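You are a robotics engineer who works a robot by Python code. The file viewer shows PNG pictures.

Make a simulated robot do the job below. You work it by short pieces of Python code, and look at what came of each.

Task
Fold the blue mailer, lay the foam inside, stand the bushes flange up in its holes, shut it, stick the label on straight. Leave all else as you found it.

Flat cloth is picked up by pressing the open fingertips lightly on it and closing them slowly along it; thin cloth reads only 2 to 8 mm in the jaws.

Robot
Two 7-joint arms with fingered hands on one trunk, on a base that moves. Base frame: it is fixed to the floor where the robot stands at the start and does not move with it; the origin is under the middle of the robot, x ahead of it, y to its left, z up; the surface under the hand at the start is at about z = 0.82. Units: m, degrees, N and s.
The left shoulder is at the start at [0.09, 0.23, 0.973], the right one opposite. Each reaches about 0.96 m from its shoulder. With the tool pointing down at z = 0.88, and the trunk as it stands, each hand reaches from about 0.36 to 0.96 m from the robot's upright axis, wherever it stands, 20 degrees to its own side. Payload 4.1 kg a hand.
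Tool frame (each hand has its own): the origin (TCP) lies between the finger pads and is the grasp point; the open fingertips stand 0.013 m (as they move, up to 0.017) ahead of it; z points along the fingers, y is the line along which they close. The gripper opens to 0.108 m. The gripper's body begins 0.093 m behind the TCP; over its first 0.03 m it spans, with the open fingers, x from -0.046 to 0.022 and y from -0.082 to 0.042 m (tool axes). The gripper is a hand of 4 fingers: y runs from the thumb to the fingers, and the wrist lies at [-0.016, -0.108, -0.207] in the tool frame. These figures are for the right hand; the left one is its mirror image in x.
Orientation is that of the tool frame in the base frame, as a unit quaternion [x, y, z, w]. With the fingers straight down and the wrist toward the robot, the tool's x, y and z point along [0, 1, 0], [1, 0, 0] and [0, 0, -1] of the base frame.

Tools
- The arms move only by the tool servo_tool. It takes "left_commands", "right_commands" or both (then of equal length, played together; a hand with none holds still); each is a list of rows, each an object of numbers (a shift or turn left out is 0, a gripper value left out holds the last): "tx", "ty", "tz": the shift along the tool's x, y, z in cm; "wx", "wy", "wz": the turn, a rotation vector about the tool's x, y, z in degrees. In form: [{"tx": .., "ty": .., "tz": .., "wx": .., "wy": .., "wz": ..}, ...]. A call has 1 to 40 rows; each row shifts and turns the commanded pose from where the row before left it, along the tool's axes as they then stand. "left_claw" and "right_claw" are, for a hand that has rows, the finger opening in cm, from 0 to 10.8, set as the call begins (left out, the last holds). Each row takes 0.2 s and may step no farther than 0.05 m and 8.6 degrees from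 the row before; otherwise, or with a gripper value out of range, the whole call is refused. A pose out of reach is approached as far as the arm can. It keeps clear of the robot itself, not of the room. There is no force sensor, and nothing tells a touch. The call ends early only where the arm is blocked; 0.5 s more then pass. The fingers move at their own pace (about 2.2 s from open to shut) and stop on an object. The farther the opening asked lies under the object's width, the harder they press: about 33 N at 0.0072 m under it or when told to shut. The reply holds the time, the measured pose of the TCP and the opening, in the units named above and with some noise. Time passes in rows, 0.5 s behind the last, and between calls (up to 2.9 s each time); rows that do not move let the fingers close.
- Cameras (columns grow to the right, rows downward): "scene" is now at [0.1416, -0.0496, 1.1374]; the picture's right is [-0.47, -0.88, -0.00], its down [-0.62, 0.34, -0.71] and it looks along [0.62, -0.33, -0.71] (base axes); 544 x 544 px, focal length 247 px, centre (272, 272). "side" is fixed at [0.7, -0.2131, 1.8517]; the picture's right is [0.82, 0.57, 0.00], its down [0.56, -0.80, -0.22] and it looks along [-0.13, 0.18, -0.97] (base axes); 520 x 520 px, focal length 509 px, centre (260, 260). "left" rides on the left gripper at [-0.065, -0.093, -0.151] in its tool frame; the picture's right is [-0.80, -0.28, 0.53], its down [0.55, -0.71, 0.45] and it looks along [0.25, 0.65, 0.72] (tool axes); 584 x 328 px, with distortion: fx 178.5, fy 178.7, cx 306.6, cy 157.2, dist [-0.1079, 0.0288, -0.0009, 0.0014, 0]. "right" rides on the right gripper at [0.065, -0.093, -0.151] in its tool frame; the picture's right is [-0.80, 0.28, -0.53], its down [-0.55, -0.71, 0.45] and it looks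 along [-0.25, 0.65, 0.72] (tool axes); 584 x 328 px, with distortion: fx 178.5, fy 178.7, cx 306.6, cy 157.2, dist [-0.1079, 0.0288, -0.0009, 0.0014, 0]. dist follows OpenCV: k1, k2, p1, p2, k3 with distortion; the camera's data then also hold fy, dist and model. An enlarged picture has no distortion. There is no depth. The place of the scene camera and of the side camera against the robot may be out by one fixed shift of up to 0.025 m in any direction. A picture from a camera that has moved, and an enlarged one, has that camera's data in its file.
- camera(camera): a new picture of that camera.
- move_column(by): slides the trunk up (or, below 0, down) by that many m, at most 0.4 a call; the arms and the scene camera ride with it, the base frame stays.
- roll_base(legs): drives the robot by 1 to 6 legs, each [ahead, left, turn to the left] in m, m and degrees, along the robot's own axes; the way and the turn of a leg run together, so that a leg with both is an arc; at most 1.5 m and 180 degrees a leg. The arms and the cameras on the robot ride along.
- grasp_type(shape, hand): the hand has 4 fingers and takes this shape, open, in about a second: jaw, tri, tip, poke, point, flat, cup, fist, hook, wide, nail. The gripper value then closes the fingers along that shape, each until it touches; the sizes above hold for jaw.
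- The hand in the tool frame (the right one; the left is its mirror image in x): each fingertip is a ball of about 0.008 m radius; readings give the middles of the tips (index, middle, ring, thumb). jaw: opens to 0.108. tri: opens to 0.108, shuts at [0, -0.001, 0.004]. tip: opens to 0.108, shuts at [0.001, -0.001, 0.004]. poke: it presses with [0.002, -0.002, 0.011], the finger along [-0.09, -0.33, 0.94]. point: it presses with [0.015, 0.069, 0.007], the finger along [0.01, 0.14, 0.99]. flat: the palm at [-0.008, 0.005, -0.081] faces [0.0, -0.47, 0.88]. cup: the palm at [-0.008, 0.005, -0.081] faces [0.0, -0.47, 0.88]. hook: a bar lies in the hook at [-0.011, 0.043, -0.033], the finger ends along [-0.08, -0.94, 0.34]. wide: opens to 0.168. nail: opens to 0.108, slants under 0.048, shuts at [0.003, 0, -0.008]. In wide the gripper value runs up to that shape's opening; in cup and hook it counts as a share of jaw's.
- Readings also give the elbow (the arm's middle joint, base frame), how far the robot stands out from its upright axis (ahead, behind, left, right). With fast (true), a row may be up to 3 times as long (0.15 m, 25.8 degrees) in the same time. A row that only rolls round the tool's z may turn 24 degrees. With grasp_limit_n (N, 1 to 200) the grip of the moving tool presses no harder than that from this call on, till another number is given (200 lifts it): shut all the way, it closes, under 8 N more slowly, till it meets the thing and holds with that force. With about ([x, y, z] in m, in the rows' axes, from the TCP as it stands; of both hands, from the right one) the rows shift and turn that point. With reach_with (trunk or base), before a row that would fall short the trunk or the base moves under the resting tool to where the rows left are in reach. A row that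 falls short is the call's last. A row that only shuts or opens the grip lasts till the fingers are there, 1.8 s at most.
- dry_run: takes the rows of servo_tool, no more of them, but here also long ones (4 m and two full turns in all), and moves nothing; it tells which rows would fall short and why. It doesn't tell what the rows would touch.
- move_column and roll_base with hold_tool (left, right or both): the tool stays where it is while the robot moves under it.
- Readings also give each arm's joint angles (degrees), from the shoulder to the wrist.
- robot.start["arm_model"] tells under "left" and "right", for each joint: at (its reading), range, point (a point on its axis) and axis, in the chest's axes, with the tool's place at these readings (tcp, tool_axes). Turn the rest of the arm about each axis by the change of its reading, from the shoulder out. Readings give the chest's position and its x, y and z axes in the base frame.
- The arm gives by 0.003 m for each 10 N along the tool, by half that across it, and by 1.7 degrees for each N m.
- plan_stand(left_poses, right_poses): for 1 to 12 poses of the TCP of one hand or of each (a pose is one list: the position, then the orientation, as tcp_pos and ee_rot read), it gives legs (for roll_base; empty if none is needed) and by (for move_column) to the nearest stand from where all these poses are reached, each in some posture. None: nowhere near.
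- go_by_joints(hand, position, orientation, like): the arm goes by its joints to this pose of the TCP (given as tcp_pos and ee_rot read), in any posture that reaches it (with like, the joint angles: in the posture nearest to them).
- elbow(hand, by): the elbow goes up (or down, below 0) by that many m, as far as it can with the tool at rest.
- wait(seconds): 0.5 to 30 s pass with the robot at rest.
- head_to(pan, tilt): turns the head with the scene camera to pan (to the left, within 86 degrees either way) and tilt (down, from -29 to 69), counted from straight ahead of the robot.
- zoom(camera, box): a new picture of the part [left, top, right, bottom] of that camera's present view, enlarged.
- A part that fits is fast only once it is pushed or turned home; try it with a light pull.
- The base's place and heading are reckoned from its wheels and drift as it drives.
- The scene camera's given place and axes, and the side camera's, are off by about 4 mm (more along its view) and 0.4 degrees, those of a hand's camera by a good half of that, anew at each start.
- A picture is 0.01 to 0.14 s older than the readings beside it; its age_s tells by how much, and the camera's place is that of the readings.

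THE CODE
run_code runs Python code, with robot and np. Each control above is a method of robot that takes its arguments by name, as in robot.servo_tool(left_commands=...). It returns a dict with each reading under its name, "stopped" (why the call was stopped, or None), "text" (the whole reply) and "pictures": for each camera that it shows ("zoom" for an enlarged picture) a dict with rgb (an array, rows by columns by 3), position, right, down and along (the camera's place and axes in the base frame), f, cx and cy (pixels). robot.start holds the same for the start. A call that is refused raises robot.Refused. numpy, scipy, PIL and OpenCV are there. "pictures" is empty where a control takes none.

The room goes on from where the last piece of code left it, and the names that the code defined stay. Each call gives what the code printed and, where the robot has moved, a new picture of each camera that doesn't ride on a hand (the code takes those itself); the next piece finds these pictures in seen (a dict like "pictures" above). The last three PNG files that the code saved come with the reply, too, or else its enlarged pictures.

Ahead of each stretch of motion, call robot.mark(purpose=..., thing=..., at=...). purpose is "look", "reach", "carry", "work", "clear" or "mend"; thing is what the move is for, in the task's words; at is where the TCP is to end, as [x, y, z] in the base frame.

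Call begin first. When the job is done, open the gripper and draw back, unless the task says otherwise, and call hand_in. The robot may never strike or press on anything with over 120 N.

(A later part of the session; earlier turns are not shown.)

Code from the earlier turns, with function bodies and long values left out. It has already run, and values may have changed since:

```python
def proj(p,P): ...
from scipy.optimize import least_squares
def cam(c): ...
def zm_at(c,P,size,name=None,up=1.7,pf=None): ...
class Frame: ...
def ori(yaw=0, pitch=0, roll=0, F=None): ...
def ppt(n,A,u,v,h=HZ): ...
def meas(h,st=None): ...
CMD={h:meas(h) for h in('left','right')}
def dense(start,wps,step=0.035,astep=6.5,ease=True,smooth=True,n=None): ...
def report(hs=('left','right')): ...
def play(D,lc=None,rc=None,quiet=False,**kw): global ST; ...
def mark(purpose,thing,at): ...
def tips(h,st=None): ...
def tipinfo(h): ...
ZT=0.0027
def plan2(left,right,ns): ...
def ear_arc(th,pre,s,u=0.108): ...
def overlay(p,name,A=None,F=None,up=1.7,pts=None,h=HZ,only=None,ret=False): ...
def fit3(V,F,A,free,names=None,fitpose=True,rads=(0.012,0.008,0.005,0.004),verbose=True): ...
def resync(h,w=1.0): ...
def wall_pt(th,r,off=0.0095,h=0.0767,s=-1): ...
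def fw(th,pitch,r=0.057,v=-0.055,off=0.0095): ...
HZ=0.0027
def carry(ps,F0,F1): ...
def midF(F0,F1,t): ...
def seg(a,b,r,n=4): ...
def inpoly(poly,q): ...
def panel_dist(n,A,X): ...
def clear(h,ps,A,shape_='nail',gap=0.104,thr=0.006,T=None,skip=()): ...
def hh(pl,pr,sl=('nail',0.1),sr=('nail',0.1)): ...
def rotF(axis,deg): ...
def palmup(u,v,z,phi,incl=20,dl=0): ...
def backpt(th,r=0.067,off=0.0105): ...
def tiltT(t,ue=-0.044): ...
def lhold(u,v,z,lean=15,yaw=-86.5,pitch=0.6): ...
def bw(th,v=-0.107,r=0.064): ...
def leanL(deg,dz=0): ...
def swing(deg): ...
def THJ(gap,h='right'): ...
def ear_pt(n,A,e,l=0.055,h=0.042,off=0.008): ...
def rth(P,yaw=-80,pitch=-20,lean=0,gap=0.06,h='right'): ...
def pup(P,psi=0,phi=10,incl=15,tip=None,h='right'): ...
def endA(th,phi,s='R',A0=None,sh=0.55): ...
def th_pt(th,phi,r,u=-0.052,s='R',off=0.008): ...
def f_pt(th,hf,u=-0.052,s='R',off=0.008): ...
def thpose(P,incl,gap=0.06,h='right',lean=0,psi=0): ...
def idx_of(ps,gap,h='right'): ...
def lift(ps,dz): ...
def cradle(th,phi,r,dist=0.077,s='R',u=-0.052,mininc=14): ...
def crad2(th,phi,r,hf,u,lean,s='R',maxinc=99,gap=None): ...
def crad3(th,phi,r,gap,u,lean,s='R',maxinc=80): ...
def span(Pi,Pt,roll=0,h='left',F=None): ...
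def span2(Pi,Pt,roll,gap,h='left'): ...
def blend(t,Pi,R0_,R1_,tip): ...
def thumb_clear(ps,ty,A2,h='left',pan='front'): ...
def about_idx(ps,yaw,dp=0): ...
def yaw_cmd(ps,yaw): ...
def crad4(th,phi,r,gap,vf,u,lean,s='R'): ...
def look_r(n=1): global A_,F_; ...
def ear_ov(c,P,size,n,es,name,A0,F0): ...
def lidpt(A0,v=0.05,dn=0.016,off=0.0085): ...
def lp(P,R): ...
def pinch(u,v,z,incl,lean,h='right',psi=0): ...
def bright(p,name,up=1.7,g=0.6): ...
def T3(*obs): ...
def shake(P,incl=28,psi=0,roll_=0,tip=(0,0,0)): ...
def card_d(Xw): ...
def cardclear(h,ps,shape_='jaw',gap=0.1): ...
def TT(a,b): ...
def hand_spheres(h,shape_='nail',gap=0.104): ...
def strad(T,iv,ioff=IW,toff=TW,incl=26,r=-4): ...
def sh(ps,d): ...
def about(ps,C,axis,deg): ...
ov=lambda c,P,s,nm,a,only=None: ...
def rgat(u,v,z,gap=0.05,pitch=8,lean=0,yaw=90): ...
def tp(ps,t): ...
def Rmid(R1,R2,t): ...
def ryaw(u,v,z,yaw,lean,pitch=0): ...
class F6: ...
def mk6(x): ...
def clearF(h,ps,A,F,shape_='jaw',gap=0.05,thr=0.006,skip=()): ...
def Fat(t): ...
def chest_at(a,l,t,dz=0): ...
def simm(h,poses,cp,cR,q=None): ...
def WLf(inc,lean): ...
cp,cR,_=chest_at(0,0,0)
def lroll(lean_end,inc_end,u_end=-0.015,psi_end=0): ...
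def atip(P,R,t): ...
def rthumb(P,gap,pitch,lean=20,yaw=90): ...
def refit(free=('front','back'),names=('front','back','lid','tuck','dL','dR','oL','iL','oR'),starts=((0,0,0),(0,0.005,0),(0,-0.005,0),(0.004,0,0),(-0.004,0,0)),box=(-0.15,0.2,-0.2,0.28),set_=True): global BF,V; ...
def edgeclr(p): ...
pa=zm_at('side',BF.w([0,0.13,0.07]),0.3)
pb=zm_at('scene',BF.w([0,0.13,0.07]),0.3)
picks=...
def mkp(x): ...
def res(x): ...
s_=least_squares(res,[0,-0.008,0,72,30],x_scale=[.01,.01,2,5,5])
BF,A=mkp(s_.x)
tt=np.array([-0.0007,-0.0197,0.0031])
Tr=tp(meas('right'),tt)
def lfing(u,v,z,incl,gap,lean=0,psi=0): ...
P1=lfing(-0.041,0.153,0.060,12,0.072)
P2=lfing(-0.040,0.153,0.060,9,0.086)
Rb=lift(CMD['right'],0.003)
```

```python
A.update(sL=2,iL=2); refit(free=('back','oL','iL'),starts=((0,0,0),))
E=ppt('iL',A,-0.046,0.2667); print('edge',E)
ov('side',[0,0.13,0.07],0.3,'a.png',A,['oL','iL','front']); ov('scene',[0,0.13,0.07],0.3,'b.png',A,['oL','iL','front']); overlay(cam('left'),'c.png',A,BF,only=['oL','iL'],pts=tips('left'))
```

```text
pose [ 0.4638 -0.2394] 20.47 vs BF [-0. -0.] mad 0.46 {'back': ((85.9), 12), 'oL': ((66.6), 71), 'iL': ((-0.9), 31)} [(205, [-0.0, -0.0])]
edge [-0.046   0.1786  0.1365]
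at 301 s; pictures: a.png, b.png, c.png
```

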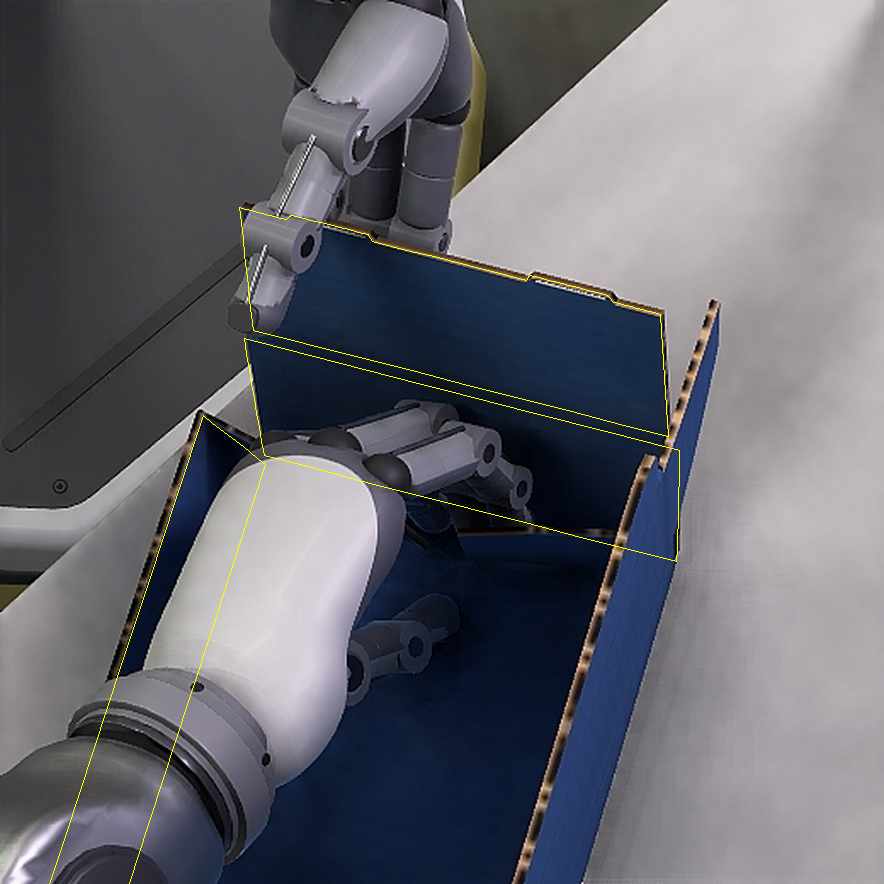

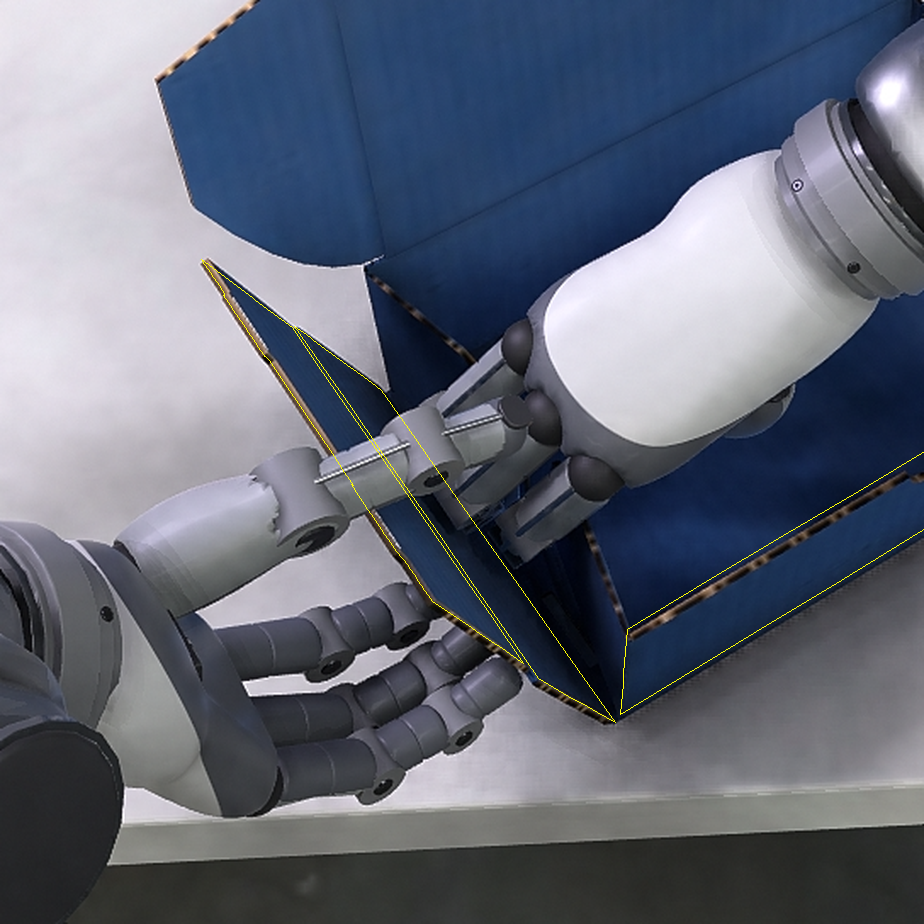

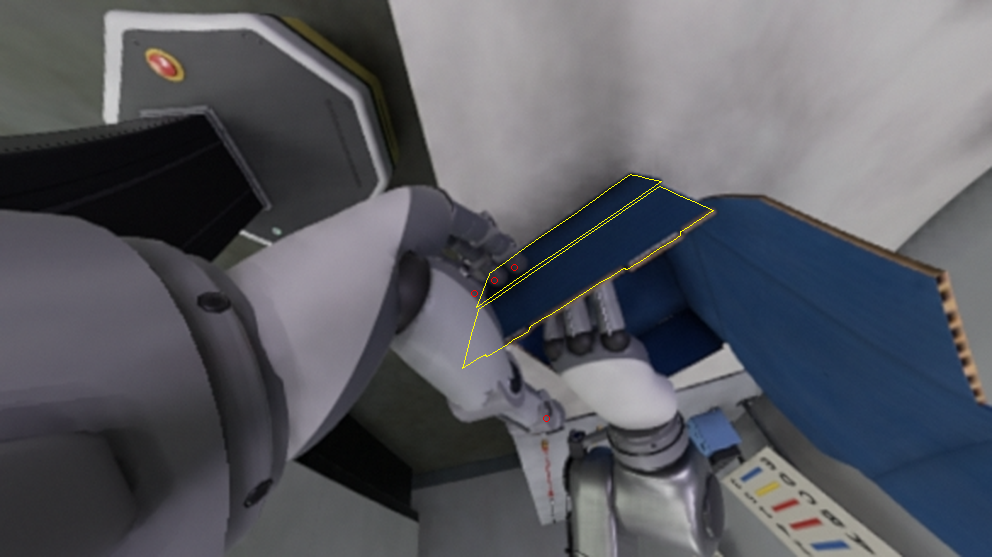

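```python
Tc=tp(CMD['right'],tt)
Rt=atip(Tc+[0,-0.002,0.0005],rotF([0,-1,0],17)@ori(85,31,0,BF),tt)
Rm=(Rt[0]+np.array([0,0,0.0105]),Rt[1])
print(Tc,clear('right',Rm,{**A,'oL':90,'sL':0,'iL':0},'jaw',0.02,thr=0.012,skip=('eFL','eBL','floor')),simm('right',dense(CMD['right'],[Rt]),cp,cR))
P1=lfing(-0.039,0.148,0.061,9,0.088); P2=lfing(-0.037,0.1305,0.062,9,0.088); print(tp(P2,THJ(0.086,'left')),hh(P2,Rm,('jaw',0.086),('jaw',0.02)))
Rh=atip(Tc+[0,-0.0014,0.0004],Rmid(CMD['right'][1],Rt[1],0.7),tt)
mark('work','mailer left end wall',P2[0])
play(plan2([P1,P2],[Rh,Rt],[4,4])); tipinfo('left'); tipinfo('right')
A.update(oL=88,sL=0,iL=0); refit(free=('back','oL','iL'),starts=((0,0,0),(0,-0.005,0)))
ov('side',[0,0.13,0.07],0.3,'a.png',A,['oL','iL','front']); ov('scene',[0,0.13,0.07],0.3,'b.png',A,['oL','iL','front']); overlay(cam('left'),'c.png',A,BF,only=['oL','iL'],pts=tips('left')); print(ppt('iL',A,-0.046,0.2667))
```

```text
[-0.001   0.0811  0.0027] [('index', 'oL', 0), ('index', 'sL', 7), ('index', 'iL', 7), ('middle', 'oL', 2), ('middle', 'sL', 9), ('middle', 'iL', 9), ('ring', 'oL', 6), ('thumb', 'table', 7), ('cam', 'front', 6)] (15, 3, np.float64(0.0), np.float64(0.42), array([  64.,   17., -132.,   46.,   31.,   67.,   15.]))
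[-0.0421  0.1154  0.1637] 9
t 303.2 rows 8
left BF [-0.039   0.1286  0.1155] err mm [-2.   2.3  1.5] deg [-0.3  0.5 -0.1] gap 0.0872 wide q [-1.8, 8.0, -24.3, 120.9, 28.2, -77.0, 152.6] elbow [-0.27  0.56  0.16]
right BF [-0.0021  0.087   0.0256] err mm [ 2.  -7.4 10. ] deg [ 0.2 -0.5 -0.6] gap 0.0185 jaw q [63.2, 19.1, -125.1, 44.8, 23.0, 66.4, 18.3] elbow [-0.29 -0.09  0.37]
left [[-0.0093, 0.0508, 0.0054], [0.0105, 0.0503, 0.0044], [0.0062, -0.0509, 0.0024]]
   BF [[-0.0298, 0.1314, 0.0645], [-0.0496, 0.1324, 0.0652], [-0.0451, 0.1181, 0.1654]]
right [[0.0088, 0.0171, 0.0048], [-0.0096, 0.0164, 0.0039], [-0.0001, -0.0166, 0.003]]
   BF [[-0.0105, 0.1048, 0.0278], [0.0067, 0.1022, 0.0337], [0.0003, 0.0743, 0.0148]]
pose [ 0.4631 -0.239 ] 20.23 vs BF [-0.0005  0.0006] mad 0.34 {'back': ((86.0), 15), 'oL': ((93.0), 55), 'iL': ((-2.9), 60)} [(298, [-0.5, 0.6]), (248, [-0.5, 0.6])]
[-0.046   0.1181  0.1483]
at 303 s; pictures: scene, side, a.png, b.png, c.png
```

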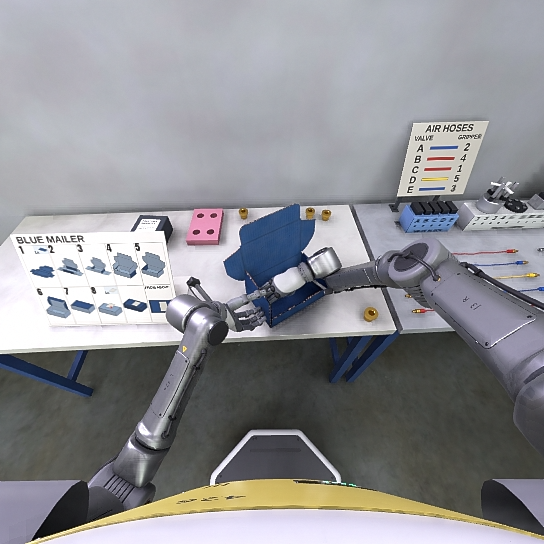

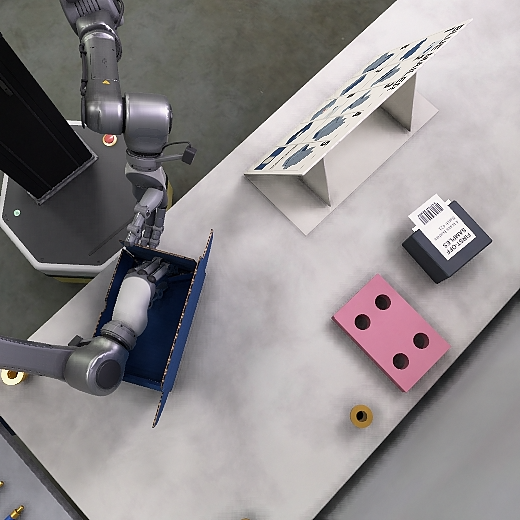

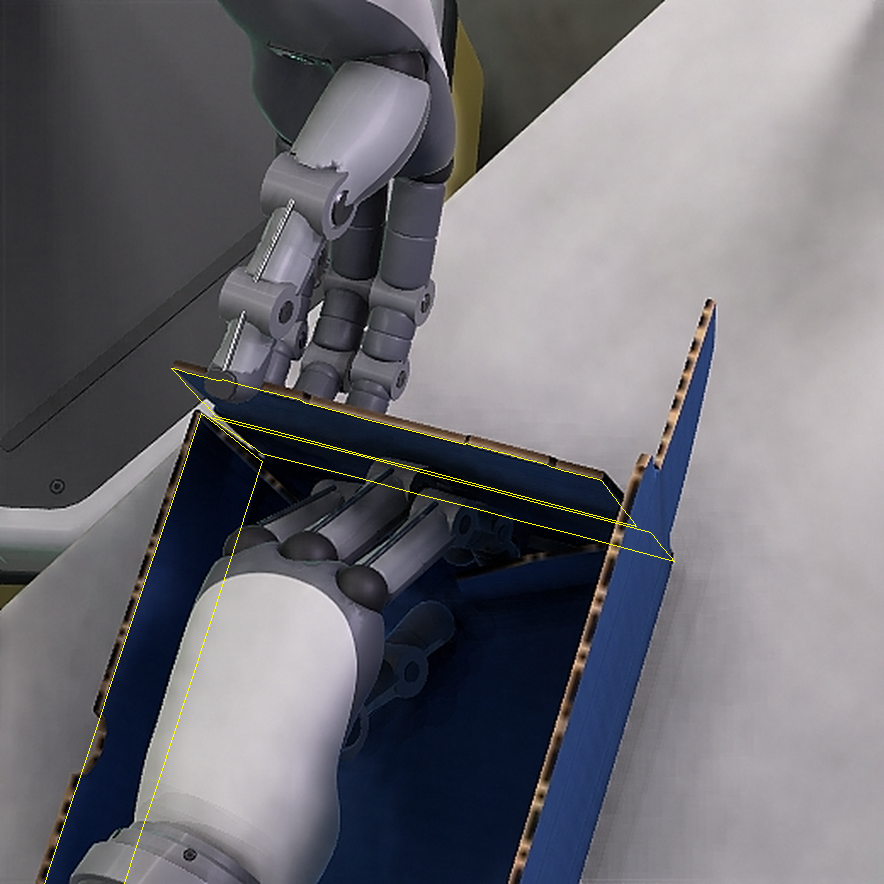

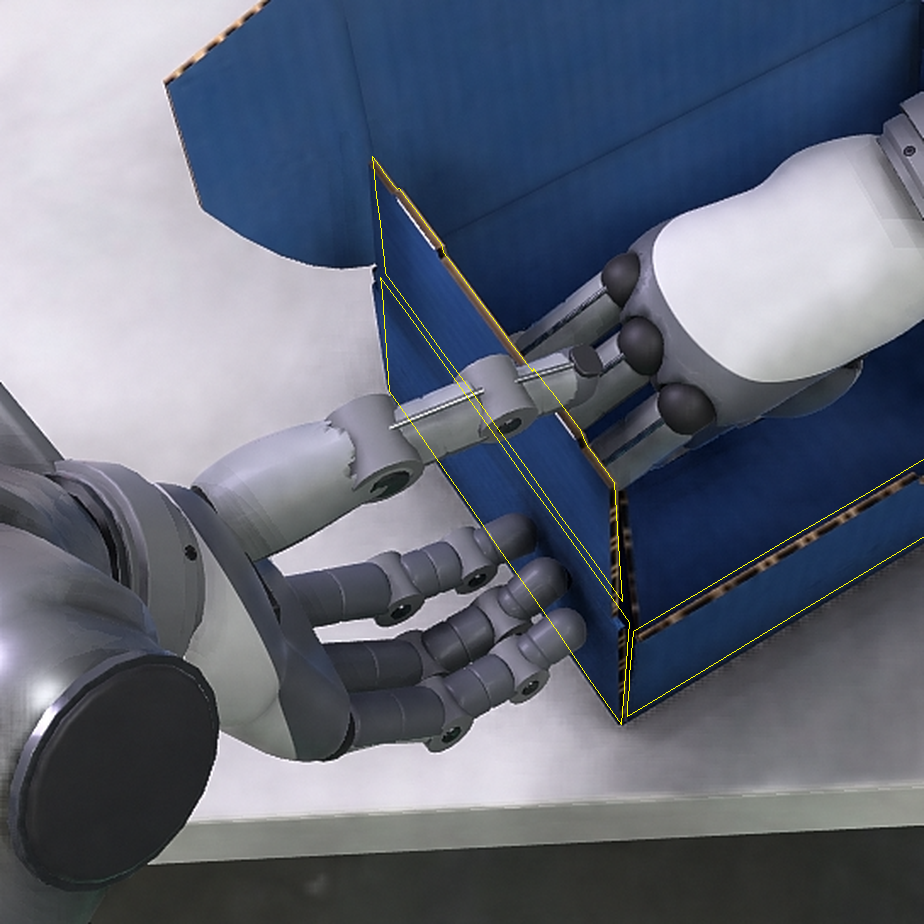

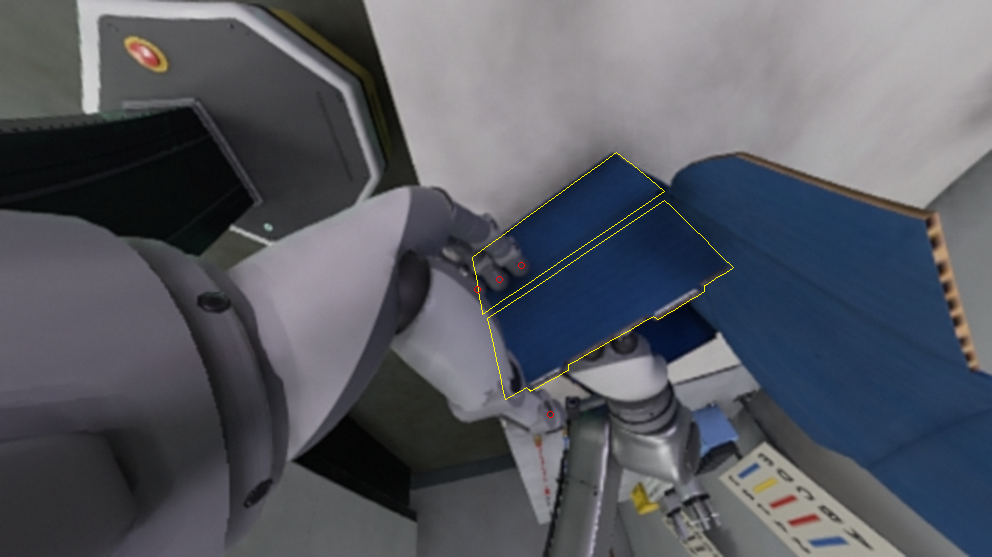

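```python
A.update(oL=91,iL=-1,eFL=110,eBL=110)
P1=sh(CMD['left'],[0.001,0.0005,-0.0135]); Rb=sh(CMD['right'],[0.001,-0.006,0.002])
play(plan2([P1],[Rb],[4])); tipinfo('left'); tipinfo('right')
refit(free=('back','oL','iL'),starts=((0,0,0),))
ov('side',[0,0.13,0.07],0.3,'a.png',A,['oL','iL','front']); zm_at('left',BF.w([-0.04,0.12,0.14]),0.08,'b.png'); zm_at('right',BF.w([-0.04,0.12,0.14]),0.12,'c.png')
```

```text
t 304.6 rows 4
left BF [-0.0363  0.1282  0.1022] err mm [-0.3  2.2  1.7] deg [-0.3  0.4 -0.1] gap 0.0865 wide q [-2.1, 7.9, -24.2, 118.8, 28.4, -75.0, 151.2] elbow [-0.27  0.56  0.16]
right BF [-0.0017  0.0859  0.0254] err mm [ 1.3 -1.8  7.8] deg [ 0.  -0.1 -0.6] gap 0.021 jaw q [62.9, 18.7, -125.4, 43.3, 23.1, 67.7, 18.8] elbow [-0.29 -0.09  0.37]
left [[-0.0076, 0.0479, 0.0056], [0.0095, 0.0502, 0.0041], [0.0062, -0.0513, 0.004]]
   BF [[-0.0288, 0.1303, 0.054], [-0.0459, 0.1322, 0.052], [-0.0424, 0.116, 0.1522]]
right [[0.0086, 0.0179, 0.0052], [-0.0095, 0.0181, 0.004], [-0.0001, -0.0166, 0.003]]
   BF [[-0.01, 0.1045, 0.0278], [0.0069, 0.1027, 0.0343], [0.0008, 0.0733, 0.0145]]
pose [ 0.4635 -0.2393] 20.35 vs BF [ 0.0004 -0.0004] mad 0.48 {'back': ((86.4), 13), 'oL': ((91.8), 57), 'iL': ((-3.8), 46)} [(202, [0.4, -0.4])]
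at 305 s; pictures: scene, side, a.png, b.png, c.png
```

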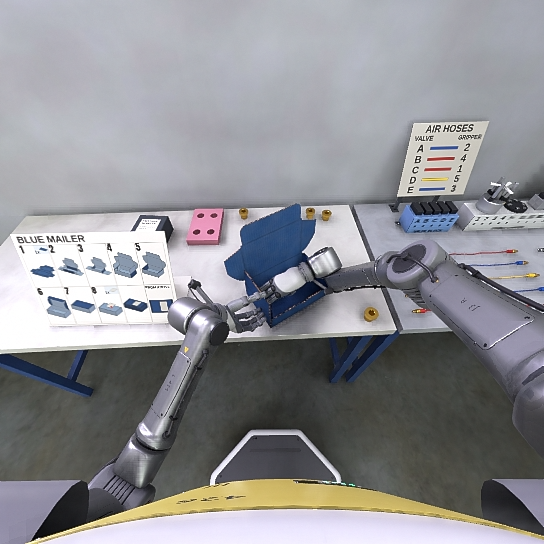

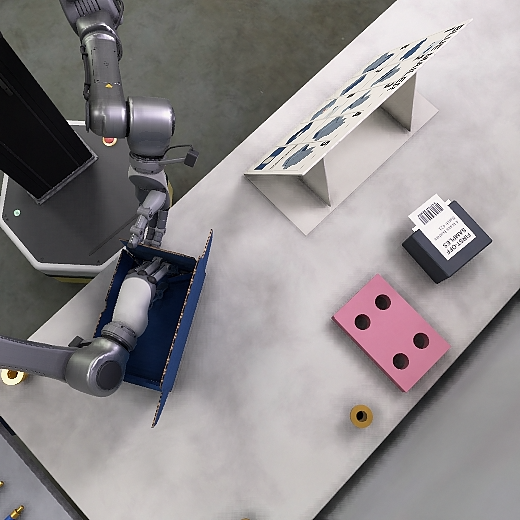

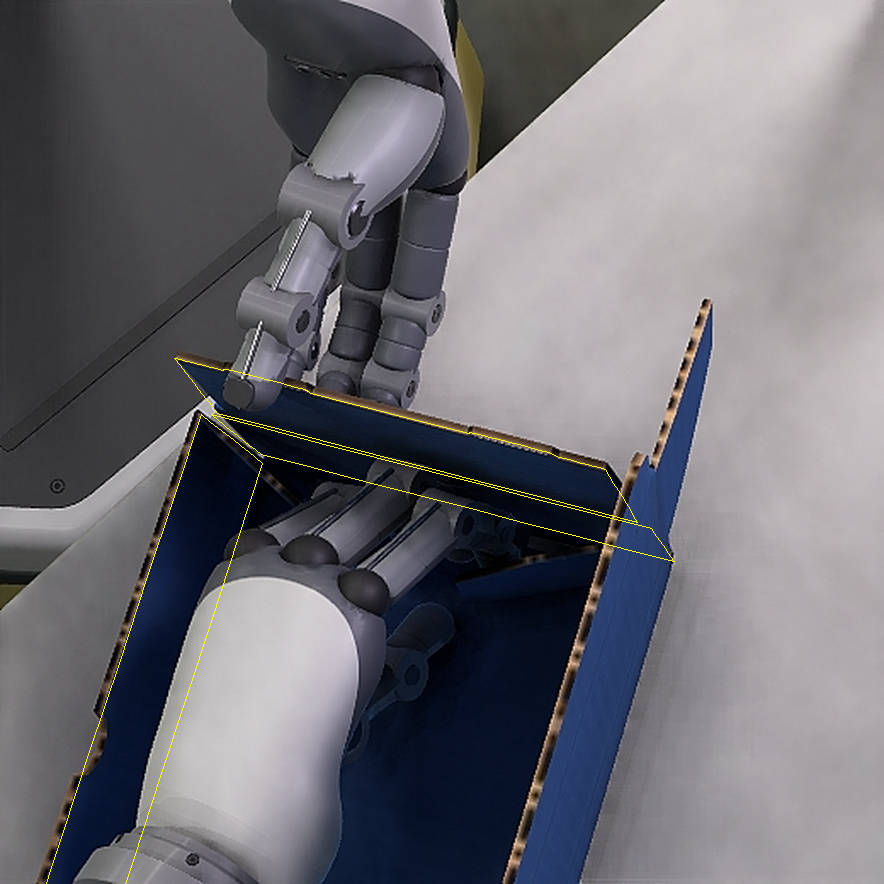

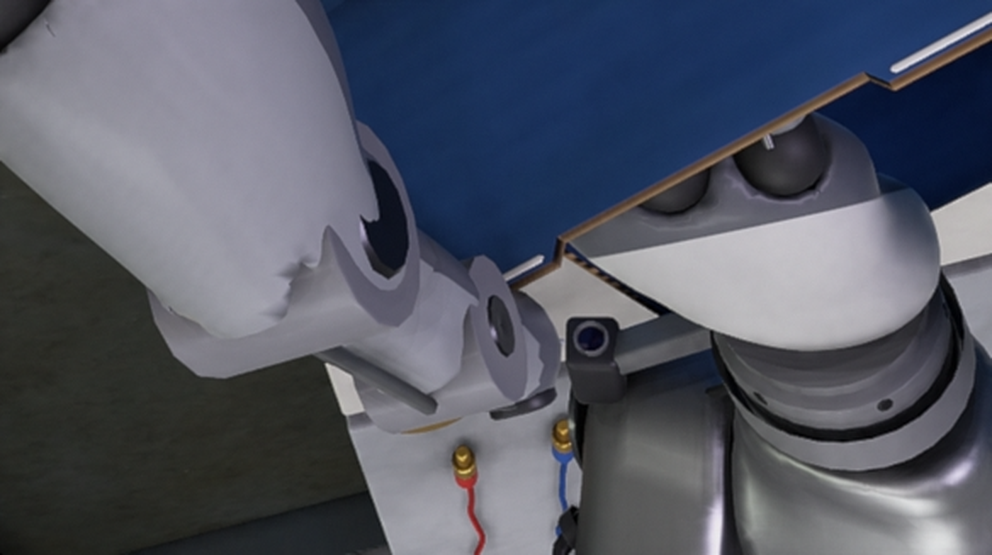

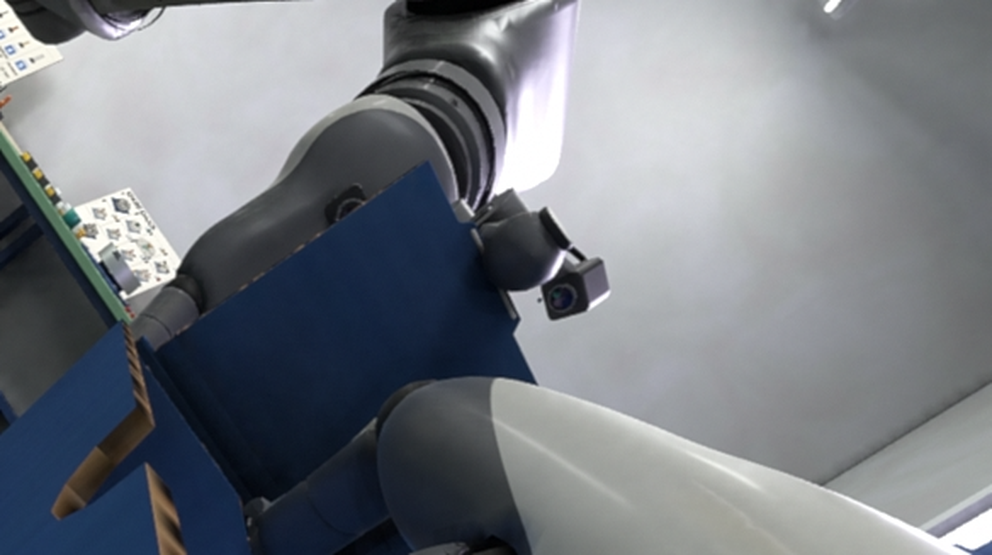

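```python
P1=sh(CMD['left'],[0.0,0.0,-0.0045])
play(plan2([P1],None,[2])); tipinfo('left')
refit(free=('back','oL','iL'),starts=((0,0,0),))
ov('side',[0,0.13,0.07],0.3,'a.png',A,['oL','iL','front']); zm_at('right',BF.w([-0.04,0.12,0.14]),0.08,'c.png')
```

```text
t 305.7 rows 2
left BF [-0.0373  0.129   0.0989] err mm [-1.2  2.5  2.9] deg [-0.1  0.4  0. ] gap 0.0847 wide q [-2.1, 7.9, -24.1, 118.4, 28.5, -74.6, 150.9] elbow [-0.27  0.57  0.16]
left [[-0.0077, 0.0441, 0.005], [0.0097, 0.0474, 0.0037], [0.0064, -0.0541, 0.0017]]
   BF [[-0.0296, 0.131, 0.0546], [-0.047, 0.1329, 0.0515], [-0.0437, 0.1188, 0.1521]]
pose [ 0.4632 -0.239 ] 20.27 vs BF [-0.0002  0.0004] mad 0.46 {'back': ((86.4), 15), 'oL': ((92.7), 48), 'iL': ((-4.9), 40)} [(186, [-0.2, 0.4])]
at 306 s; pictures: scene, side, a.png, c.png
```

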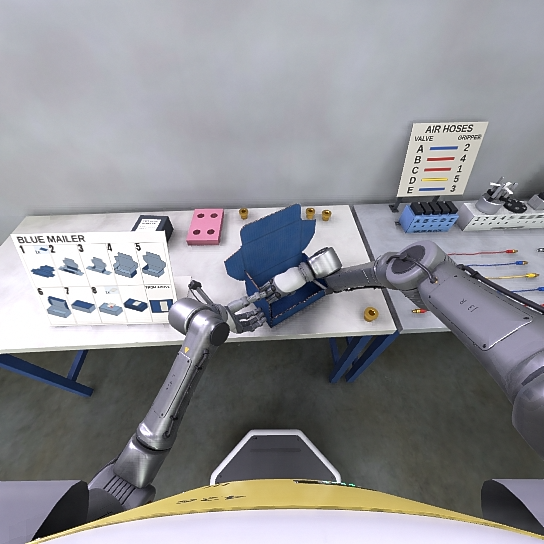

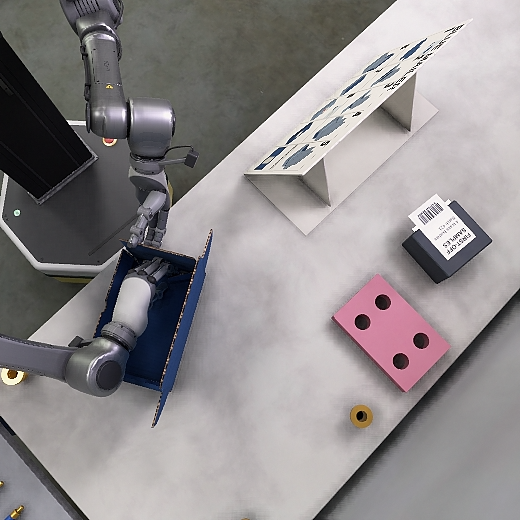

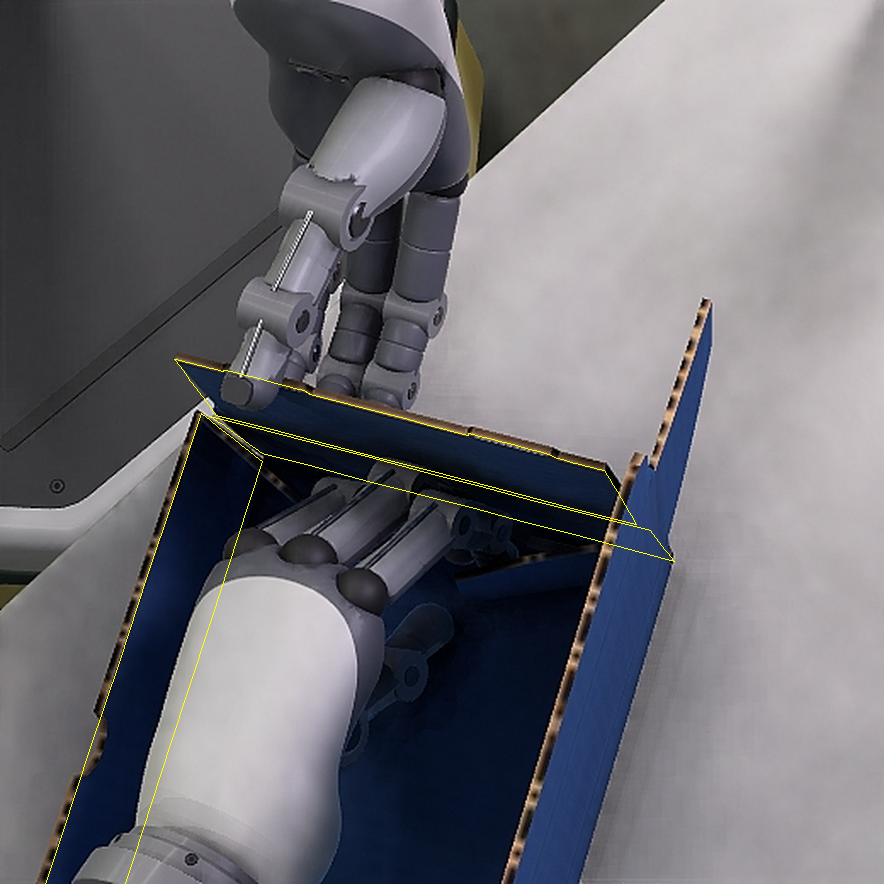

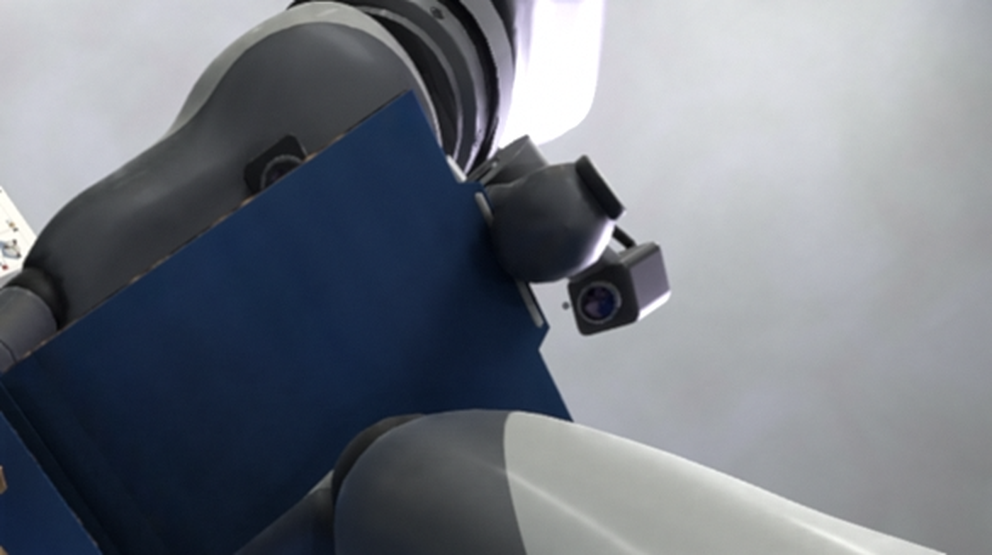

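```python
A.update(oL=91,iL=-3)
r0=CMD['right']; tt=np.array([-0.0005,-0.0185,0.003])
Ra=sh(r0,[-0.006,-0.010,0.032]); Rb=sh(r0,[-0.008,-0.028,0.066])
Rf=rotF([0,-1,0],18)@ori(80,10,0,BF)
Rc=atip([0.0,0.0,0.062],Rmid(r0[1],Rf,0.6),tt); Rd=atip([0.004,-0.036,0.03],Rf,tt); Re=atip([0.004,-0.038,0.003],Rf,tt)
D=plan2(None,[Ra,Rb,Rc,Rd,Re],[3,2,3,3,2])
for i,p in enumerate(D['right']): print(i,clear('right',p,A,'jaw',0.02,thr=0.005),hh(CMD['left'],p,('jaw',0.086),('jaw',0.02)))
print(simm('right',D['right'],cp,cR))
W=lroll(33,72); print([hh(w[3],lift(Re,0.008),('jaw',w[1]),('jaw',0.02)) for w in W])
```

```text
0 [('index', 'eFL', -8), ('middle', 'eFL', 0), ('middle', 'eBL', 1), ('ring', 'eBL', -8), ('thumb', 'floor', 5)] 16
1 [('index', 'eFL', -8), ('middle', 'eFL', 2), ('middle', 'eBL', 1), ('ring', 'eBL', -8)] 16
2 [('index', 'eFL', -8), ('middle', 'eFL', 4), ('middle', 'eBL', 3), ('ring', 'eBL', 0)] 20
3 [] 25
4 [] 29
5 [] 38
6 [] 52
7 [] 65
8 [] 80
9 [] 95
10 [] 103
11 [] 105
12 [('index', 'table', -1), ('index', 'floor', -4), ('middle', 'table', 5), ('middle', 'floor', 2), ('thumb', 'table', -4), ('thumb', 'floor', -7)] 104
(20, 3, np.float64(0.0), np.float64(0.45), array([  68.,   29., -127.,   55.,   21.,   46.,   21.]))
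[124, 86, 58, 51, 57, 68, 80]
at 306 s; pictures: none, as the robot has not moved
```

```python
mark('reach','mailer floor',Re[0])
play(D); tipinfo('left'); report(['left'])
A.update(eFL=90,eBL=90)
refit(free=('back','oL','iL'),starts=((0,0,0),(0,-0.006,0)))
ov('side',[0,0.1,0.07],0.28,'a.png',A,['oL','iL','front']); ov('scene',[0,0.1,0.07],0.3,'b.png',A,['oL','iL','front']); bright(zm_at('right',BF.w([0.0,0.12,0.06]),0.2),'c.png',1.7,0.6)
```

```text
t 308.8 rows 13
right BF [ 0.0056 -0.025   0.019 ] err mm [ 1.  -4.5  9.3] deg [ 0.4 -0.4 -0.2] gap 0.0218 jaw q [68.8, 29.4, -126.1, 56.4, 19.7, 45.2, 21.1] elbow [-0.31 -0.15  0.43]
left [[-0.0081, 0.0495, 0.0036], [0.0098, 0.0494, 0.0052], [0.0068, -0.0507, 0.0035]]
   BF [[-0.0304, 0.1293, 0.048], [-0.0483, 0.1278, 0.0479], [-0.0452, 0.1138, 0.147]]
left BF [-0.0384  0.1252  0.0975] err mm [-2.4 -0.9  1.5] deg [0.  0.4 0. ] gap 0.0857 wide q [-2.5, 7.7, -24.3, 117.8, 28.4, -73.6, 150.5] elbow [-0.28  0.56  0.16]
pose [ 0.4735 -0.252 ] 21.99 vs BF [ 0.0051 -0.0157] mad 0.43 {'back': ((86.5), 1), 'oL': ((84.1), 15), 'iL': ((5.6), 4)} [(40, [5.1, -15.7]), (35, [5.0, -11.3])]
at 309 s; pictures: scene, side, a.png, b.png, c.png
```

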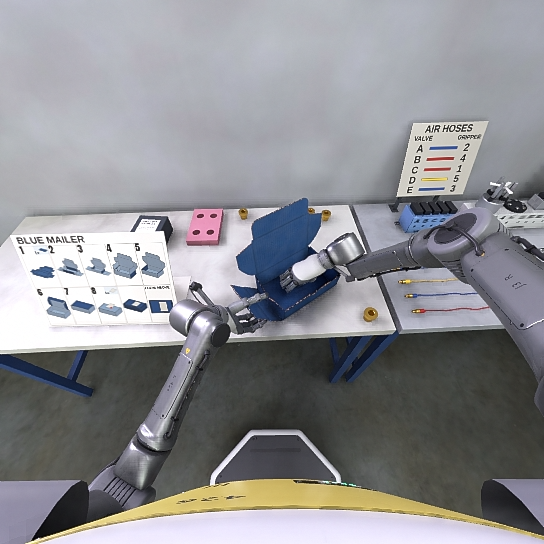

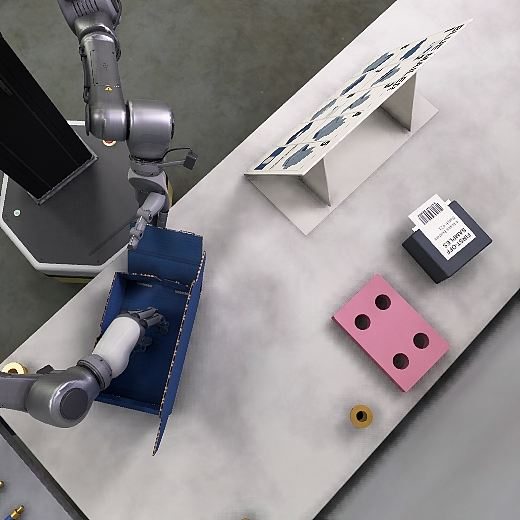

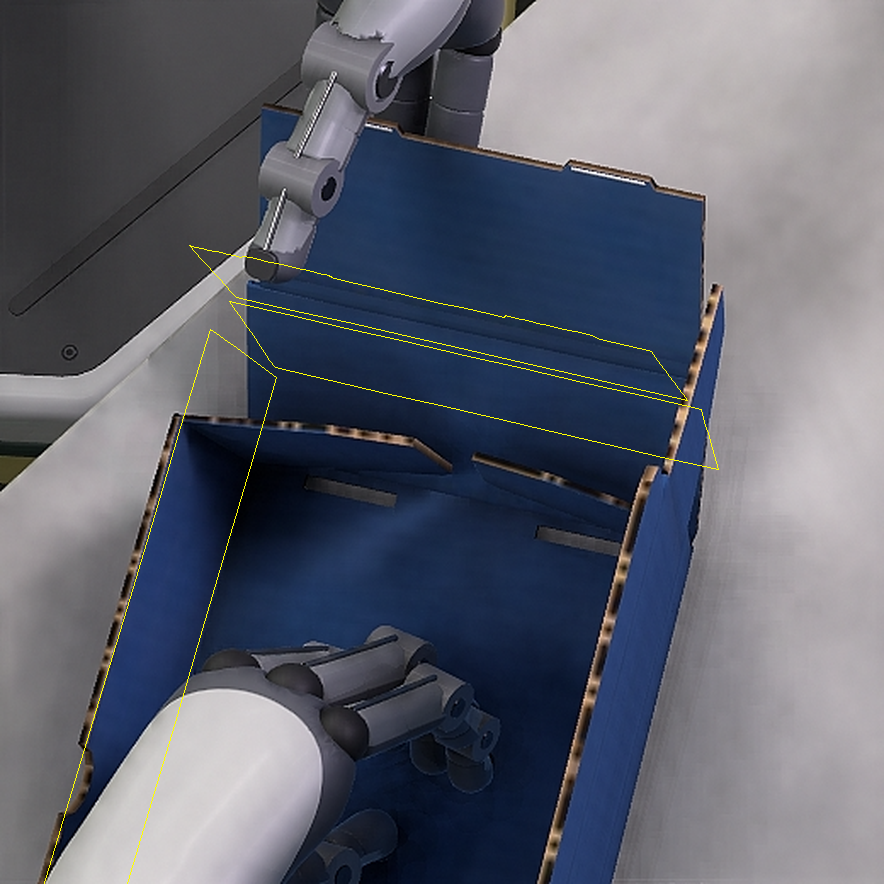

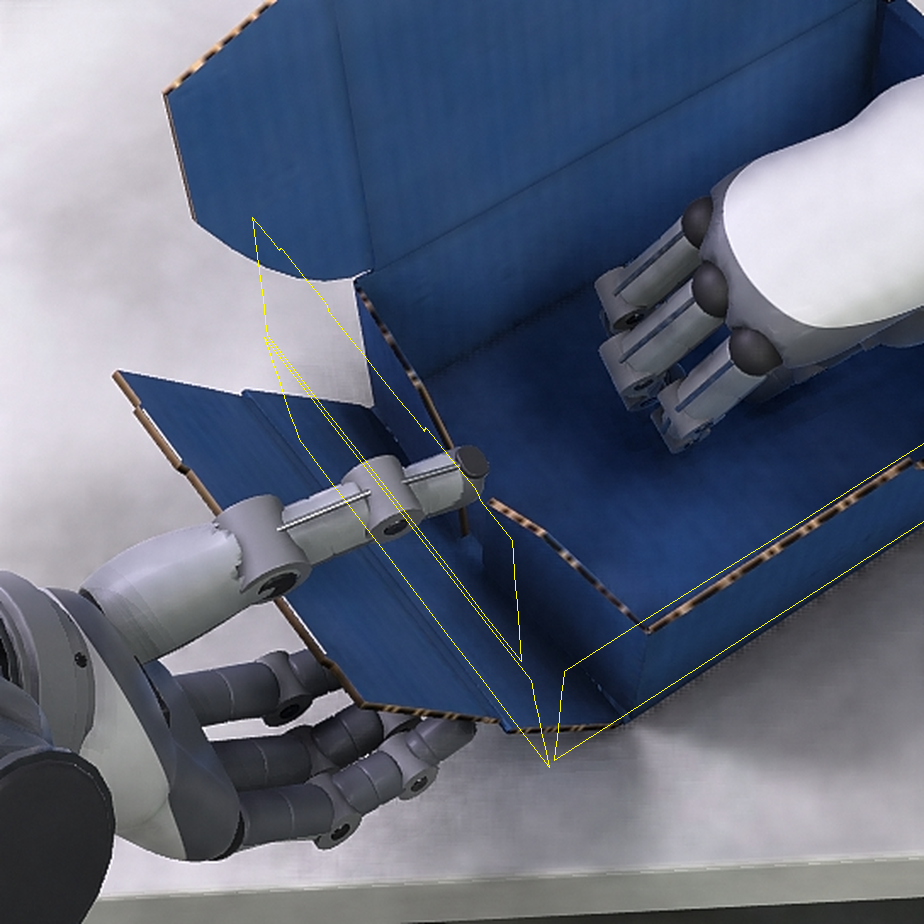

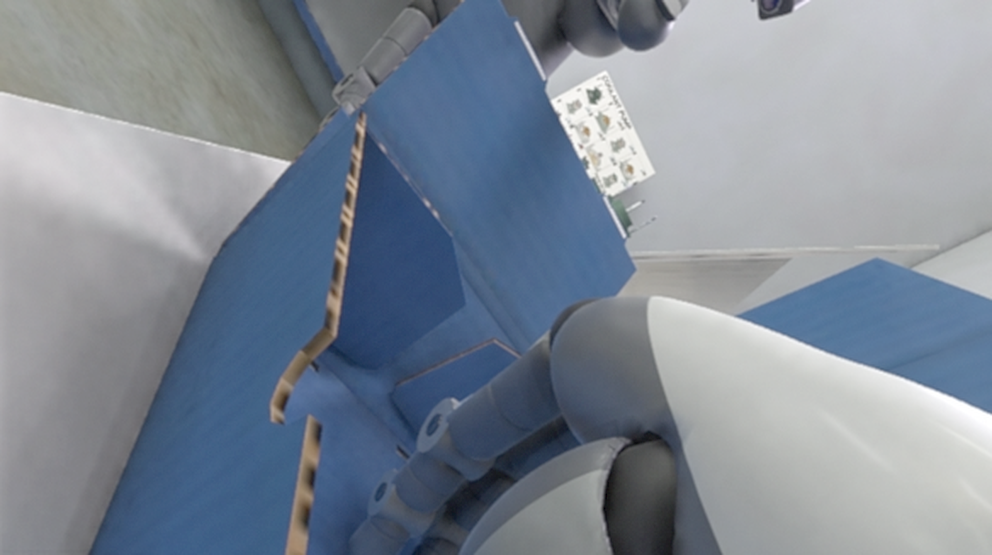

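```python
pa=zm_at('side',BF.w([0,0.1,0.07]),0.28); pb=zm_at('scene',BF.w([0,0.1,0.07]),0.3)
picks=[(pa,'front',(-0.1455,0.118,HZ),(177,416)),(pa,'iL',(-0.0708,0.2637,HZ),(263,105)),(pa,'iL',(0.0708,0.2637,HZ),(705,198)),(pa,'dL',(0.2675,0.1695,HZ),(718,286)),(pa,'oL',(-0.078,0.19,HZ),(247,283)),
(pb,'front',(-0.1455,0.118,HZ),(648,631)),(pb,'iL',(-0.0708,0.2637,HZ),(362,706)),(pb,'iL',(0.0708,0.2637,HZ),(115,372)),(pb,'oL',(0.078,0.19,ZT),(243,390)),(pb,'oL',(-0.078,0.19,HZ),(510,731)),(pb,'dL',(0.2675,0.1695,HZ),(165,93))]
s_=least_squares(res,[0,-0.03,0,46,0],x_scale=[.01,.01,2,5,5]); print(s_.x.round(4),np.round(s_.fun,1))
BF,A=mkp(s_.x); A.update(eFL=80,eBL=80)
refit(free=('back','oL','iL'),starts=((0,0,0),))
ov('side',[0,0.13,0.05],0.2,'a.png',A,['oL','iL','front','eBL','eFL']); ov('scene',[0,0.13,0.04],0.2,'b.png',A,['oL','iL','front','eBL','eFL']); bright(zm_at('side',BF.w([0,-0.11,0.02]),0.2),'c.png',1.7,0.6); report(); tipinfo('left'); tipinfo('right')
```

```text
[ 0.0001 -0.0285  0.6788 47.2758  4.6764] [ 1.   0.2 -0.4 -0.1 -0.4  0.3 -3.8 -0.3 -0.1  0.  -1.  -1.8 -0.8 -0.6 -1.1 -0.5 -0.3 -0.3 -0.8 -0.4  1.   1. ]
pose [ 0.4844 -0.2781] 22.7 vs BF [0.0003 0.0002] mad 0.31 {'back': ((86.4), 18), 'oL': ((47.1), 52), 'iL': ((4.3), 42)} [(276, [0.3, 0.2])]
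left BF [-0.0375  0.1709  0.0975] err mm [-2.4 -0.8  1.5] deg [0.  0.4 0. ] gap 0.0857 wide q [-2.5, 7.7, -24.3, 117.8, 28.4, -73.6, 150.5] elbow [-0.26  0.62  0.16]
right BF [0.0001 0.019  0.019 ] err mm [ 0.9 -4.5  9.3] deg [ 0.4 -0.4 -0.2] gap 0.0218 jaw q [68.8, 29.4, -126.1, 56.4, 19.7, 45.2, 21.1] elbow [-0.32 -0.09  0.43]
left [[-0.0081, 0.0495, 0.0036], [0.0098, 0.0494, 0.0052], [0.0068, -0.0507, 0.0035]]
   BF [[-0.0293, 0.1747, 0.048], [-0.0473, 0.1739, 0.0479], [-0.0448, 0.1599, 0.147]]
right [[0.0095, 0.018, 0.0047], [-0.0095, 0.0183, 0.0046], [-0.0003, -0.0153, 0.0022]]
   BF [[-0.0044, 0.0391, 0.0155], [0.0132, 0.0354, 0.0215], [-0.0012, 0.0045, 0.0138]]
at 309 s; pictures: a.png, b.png, c.png
```

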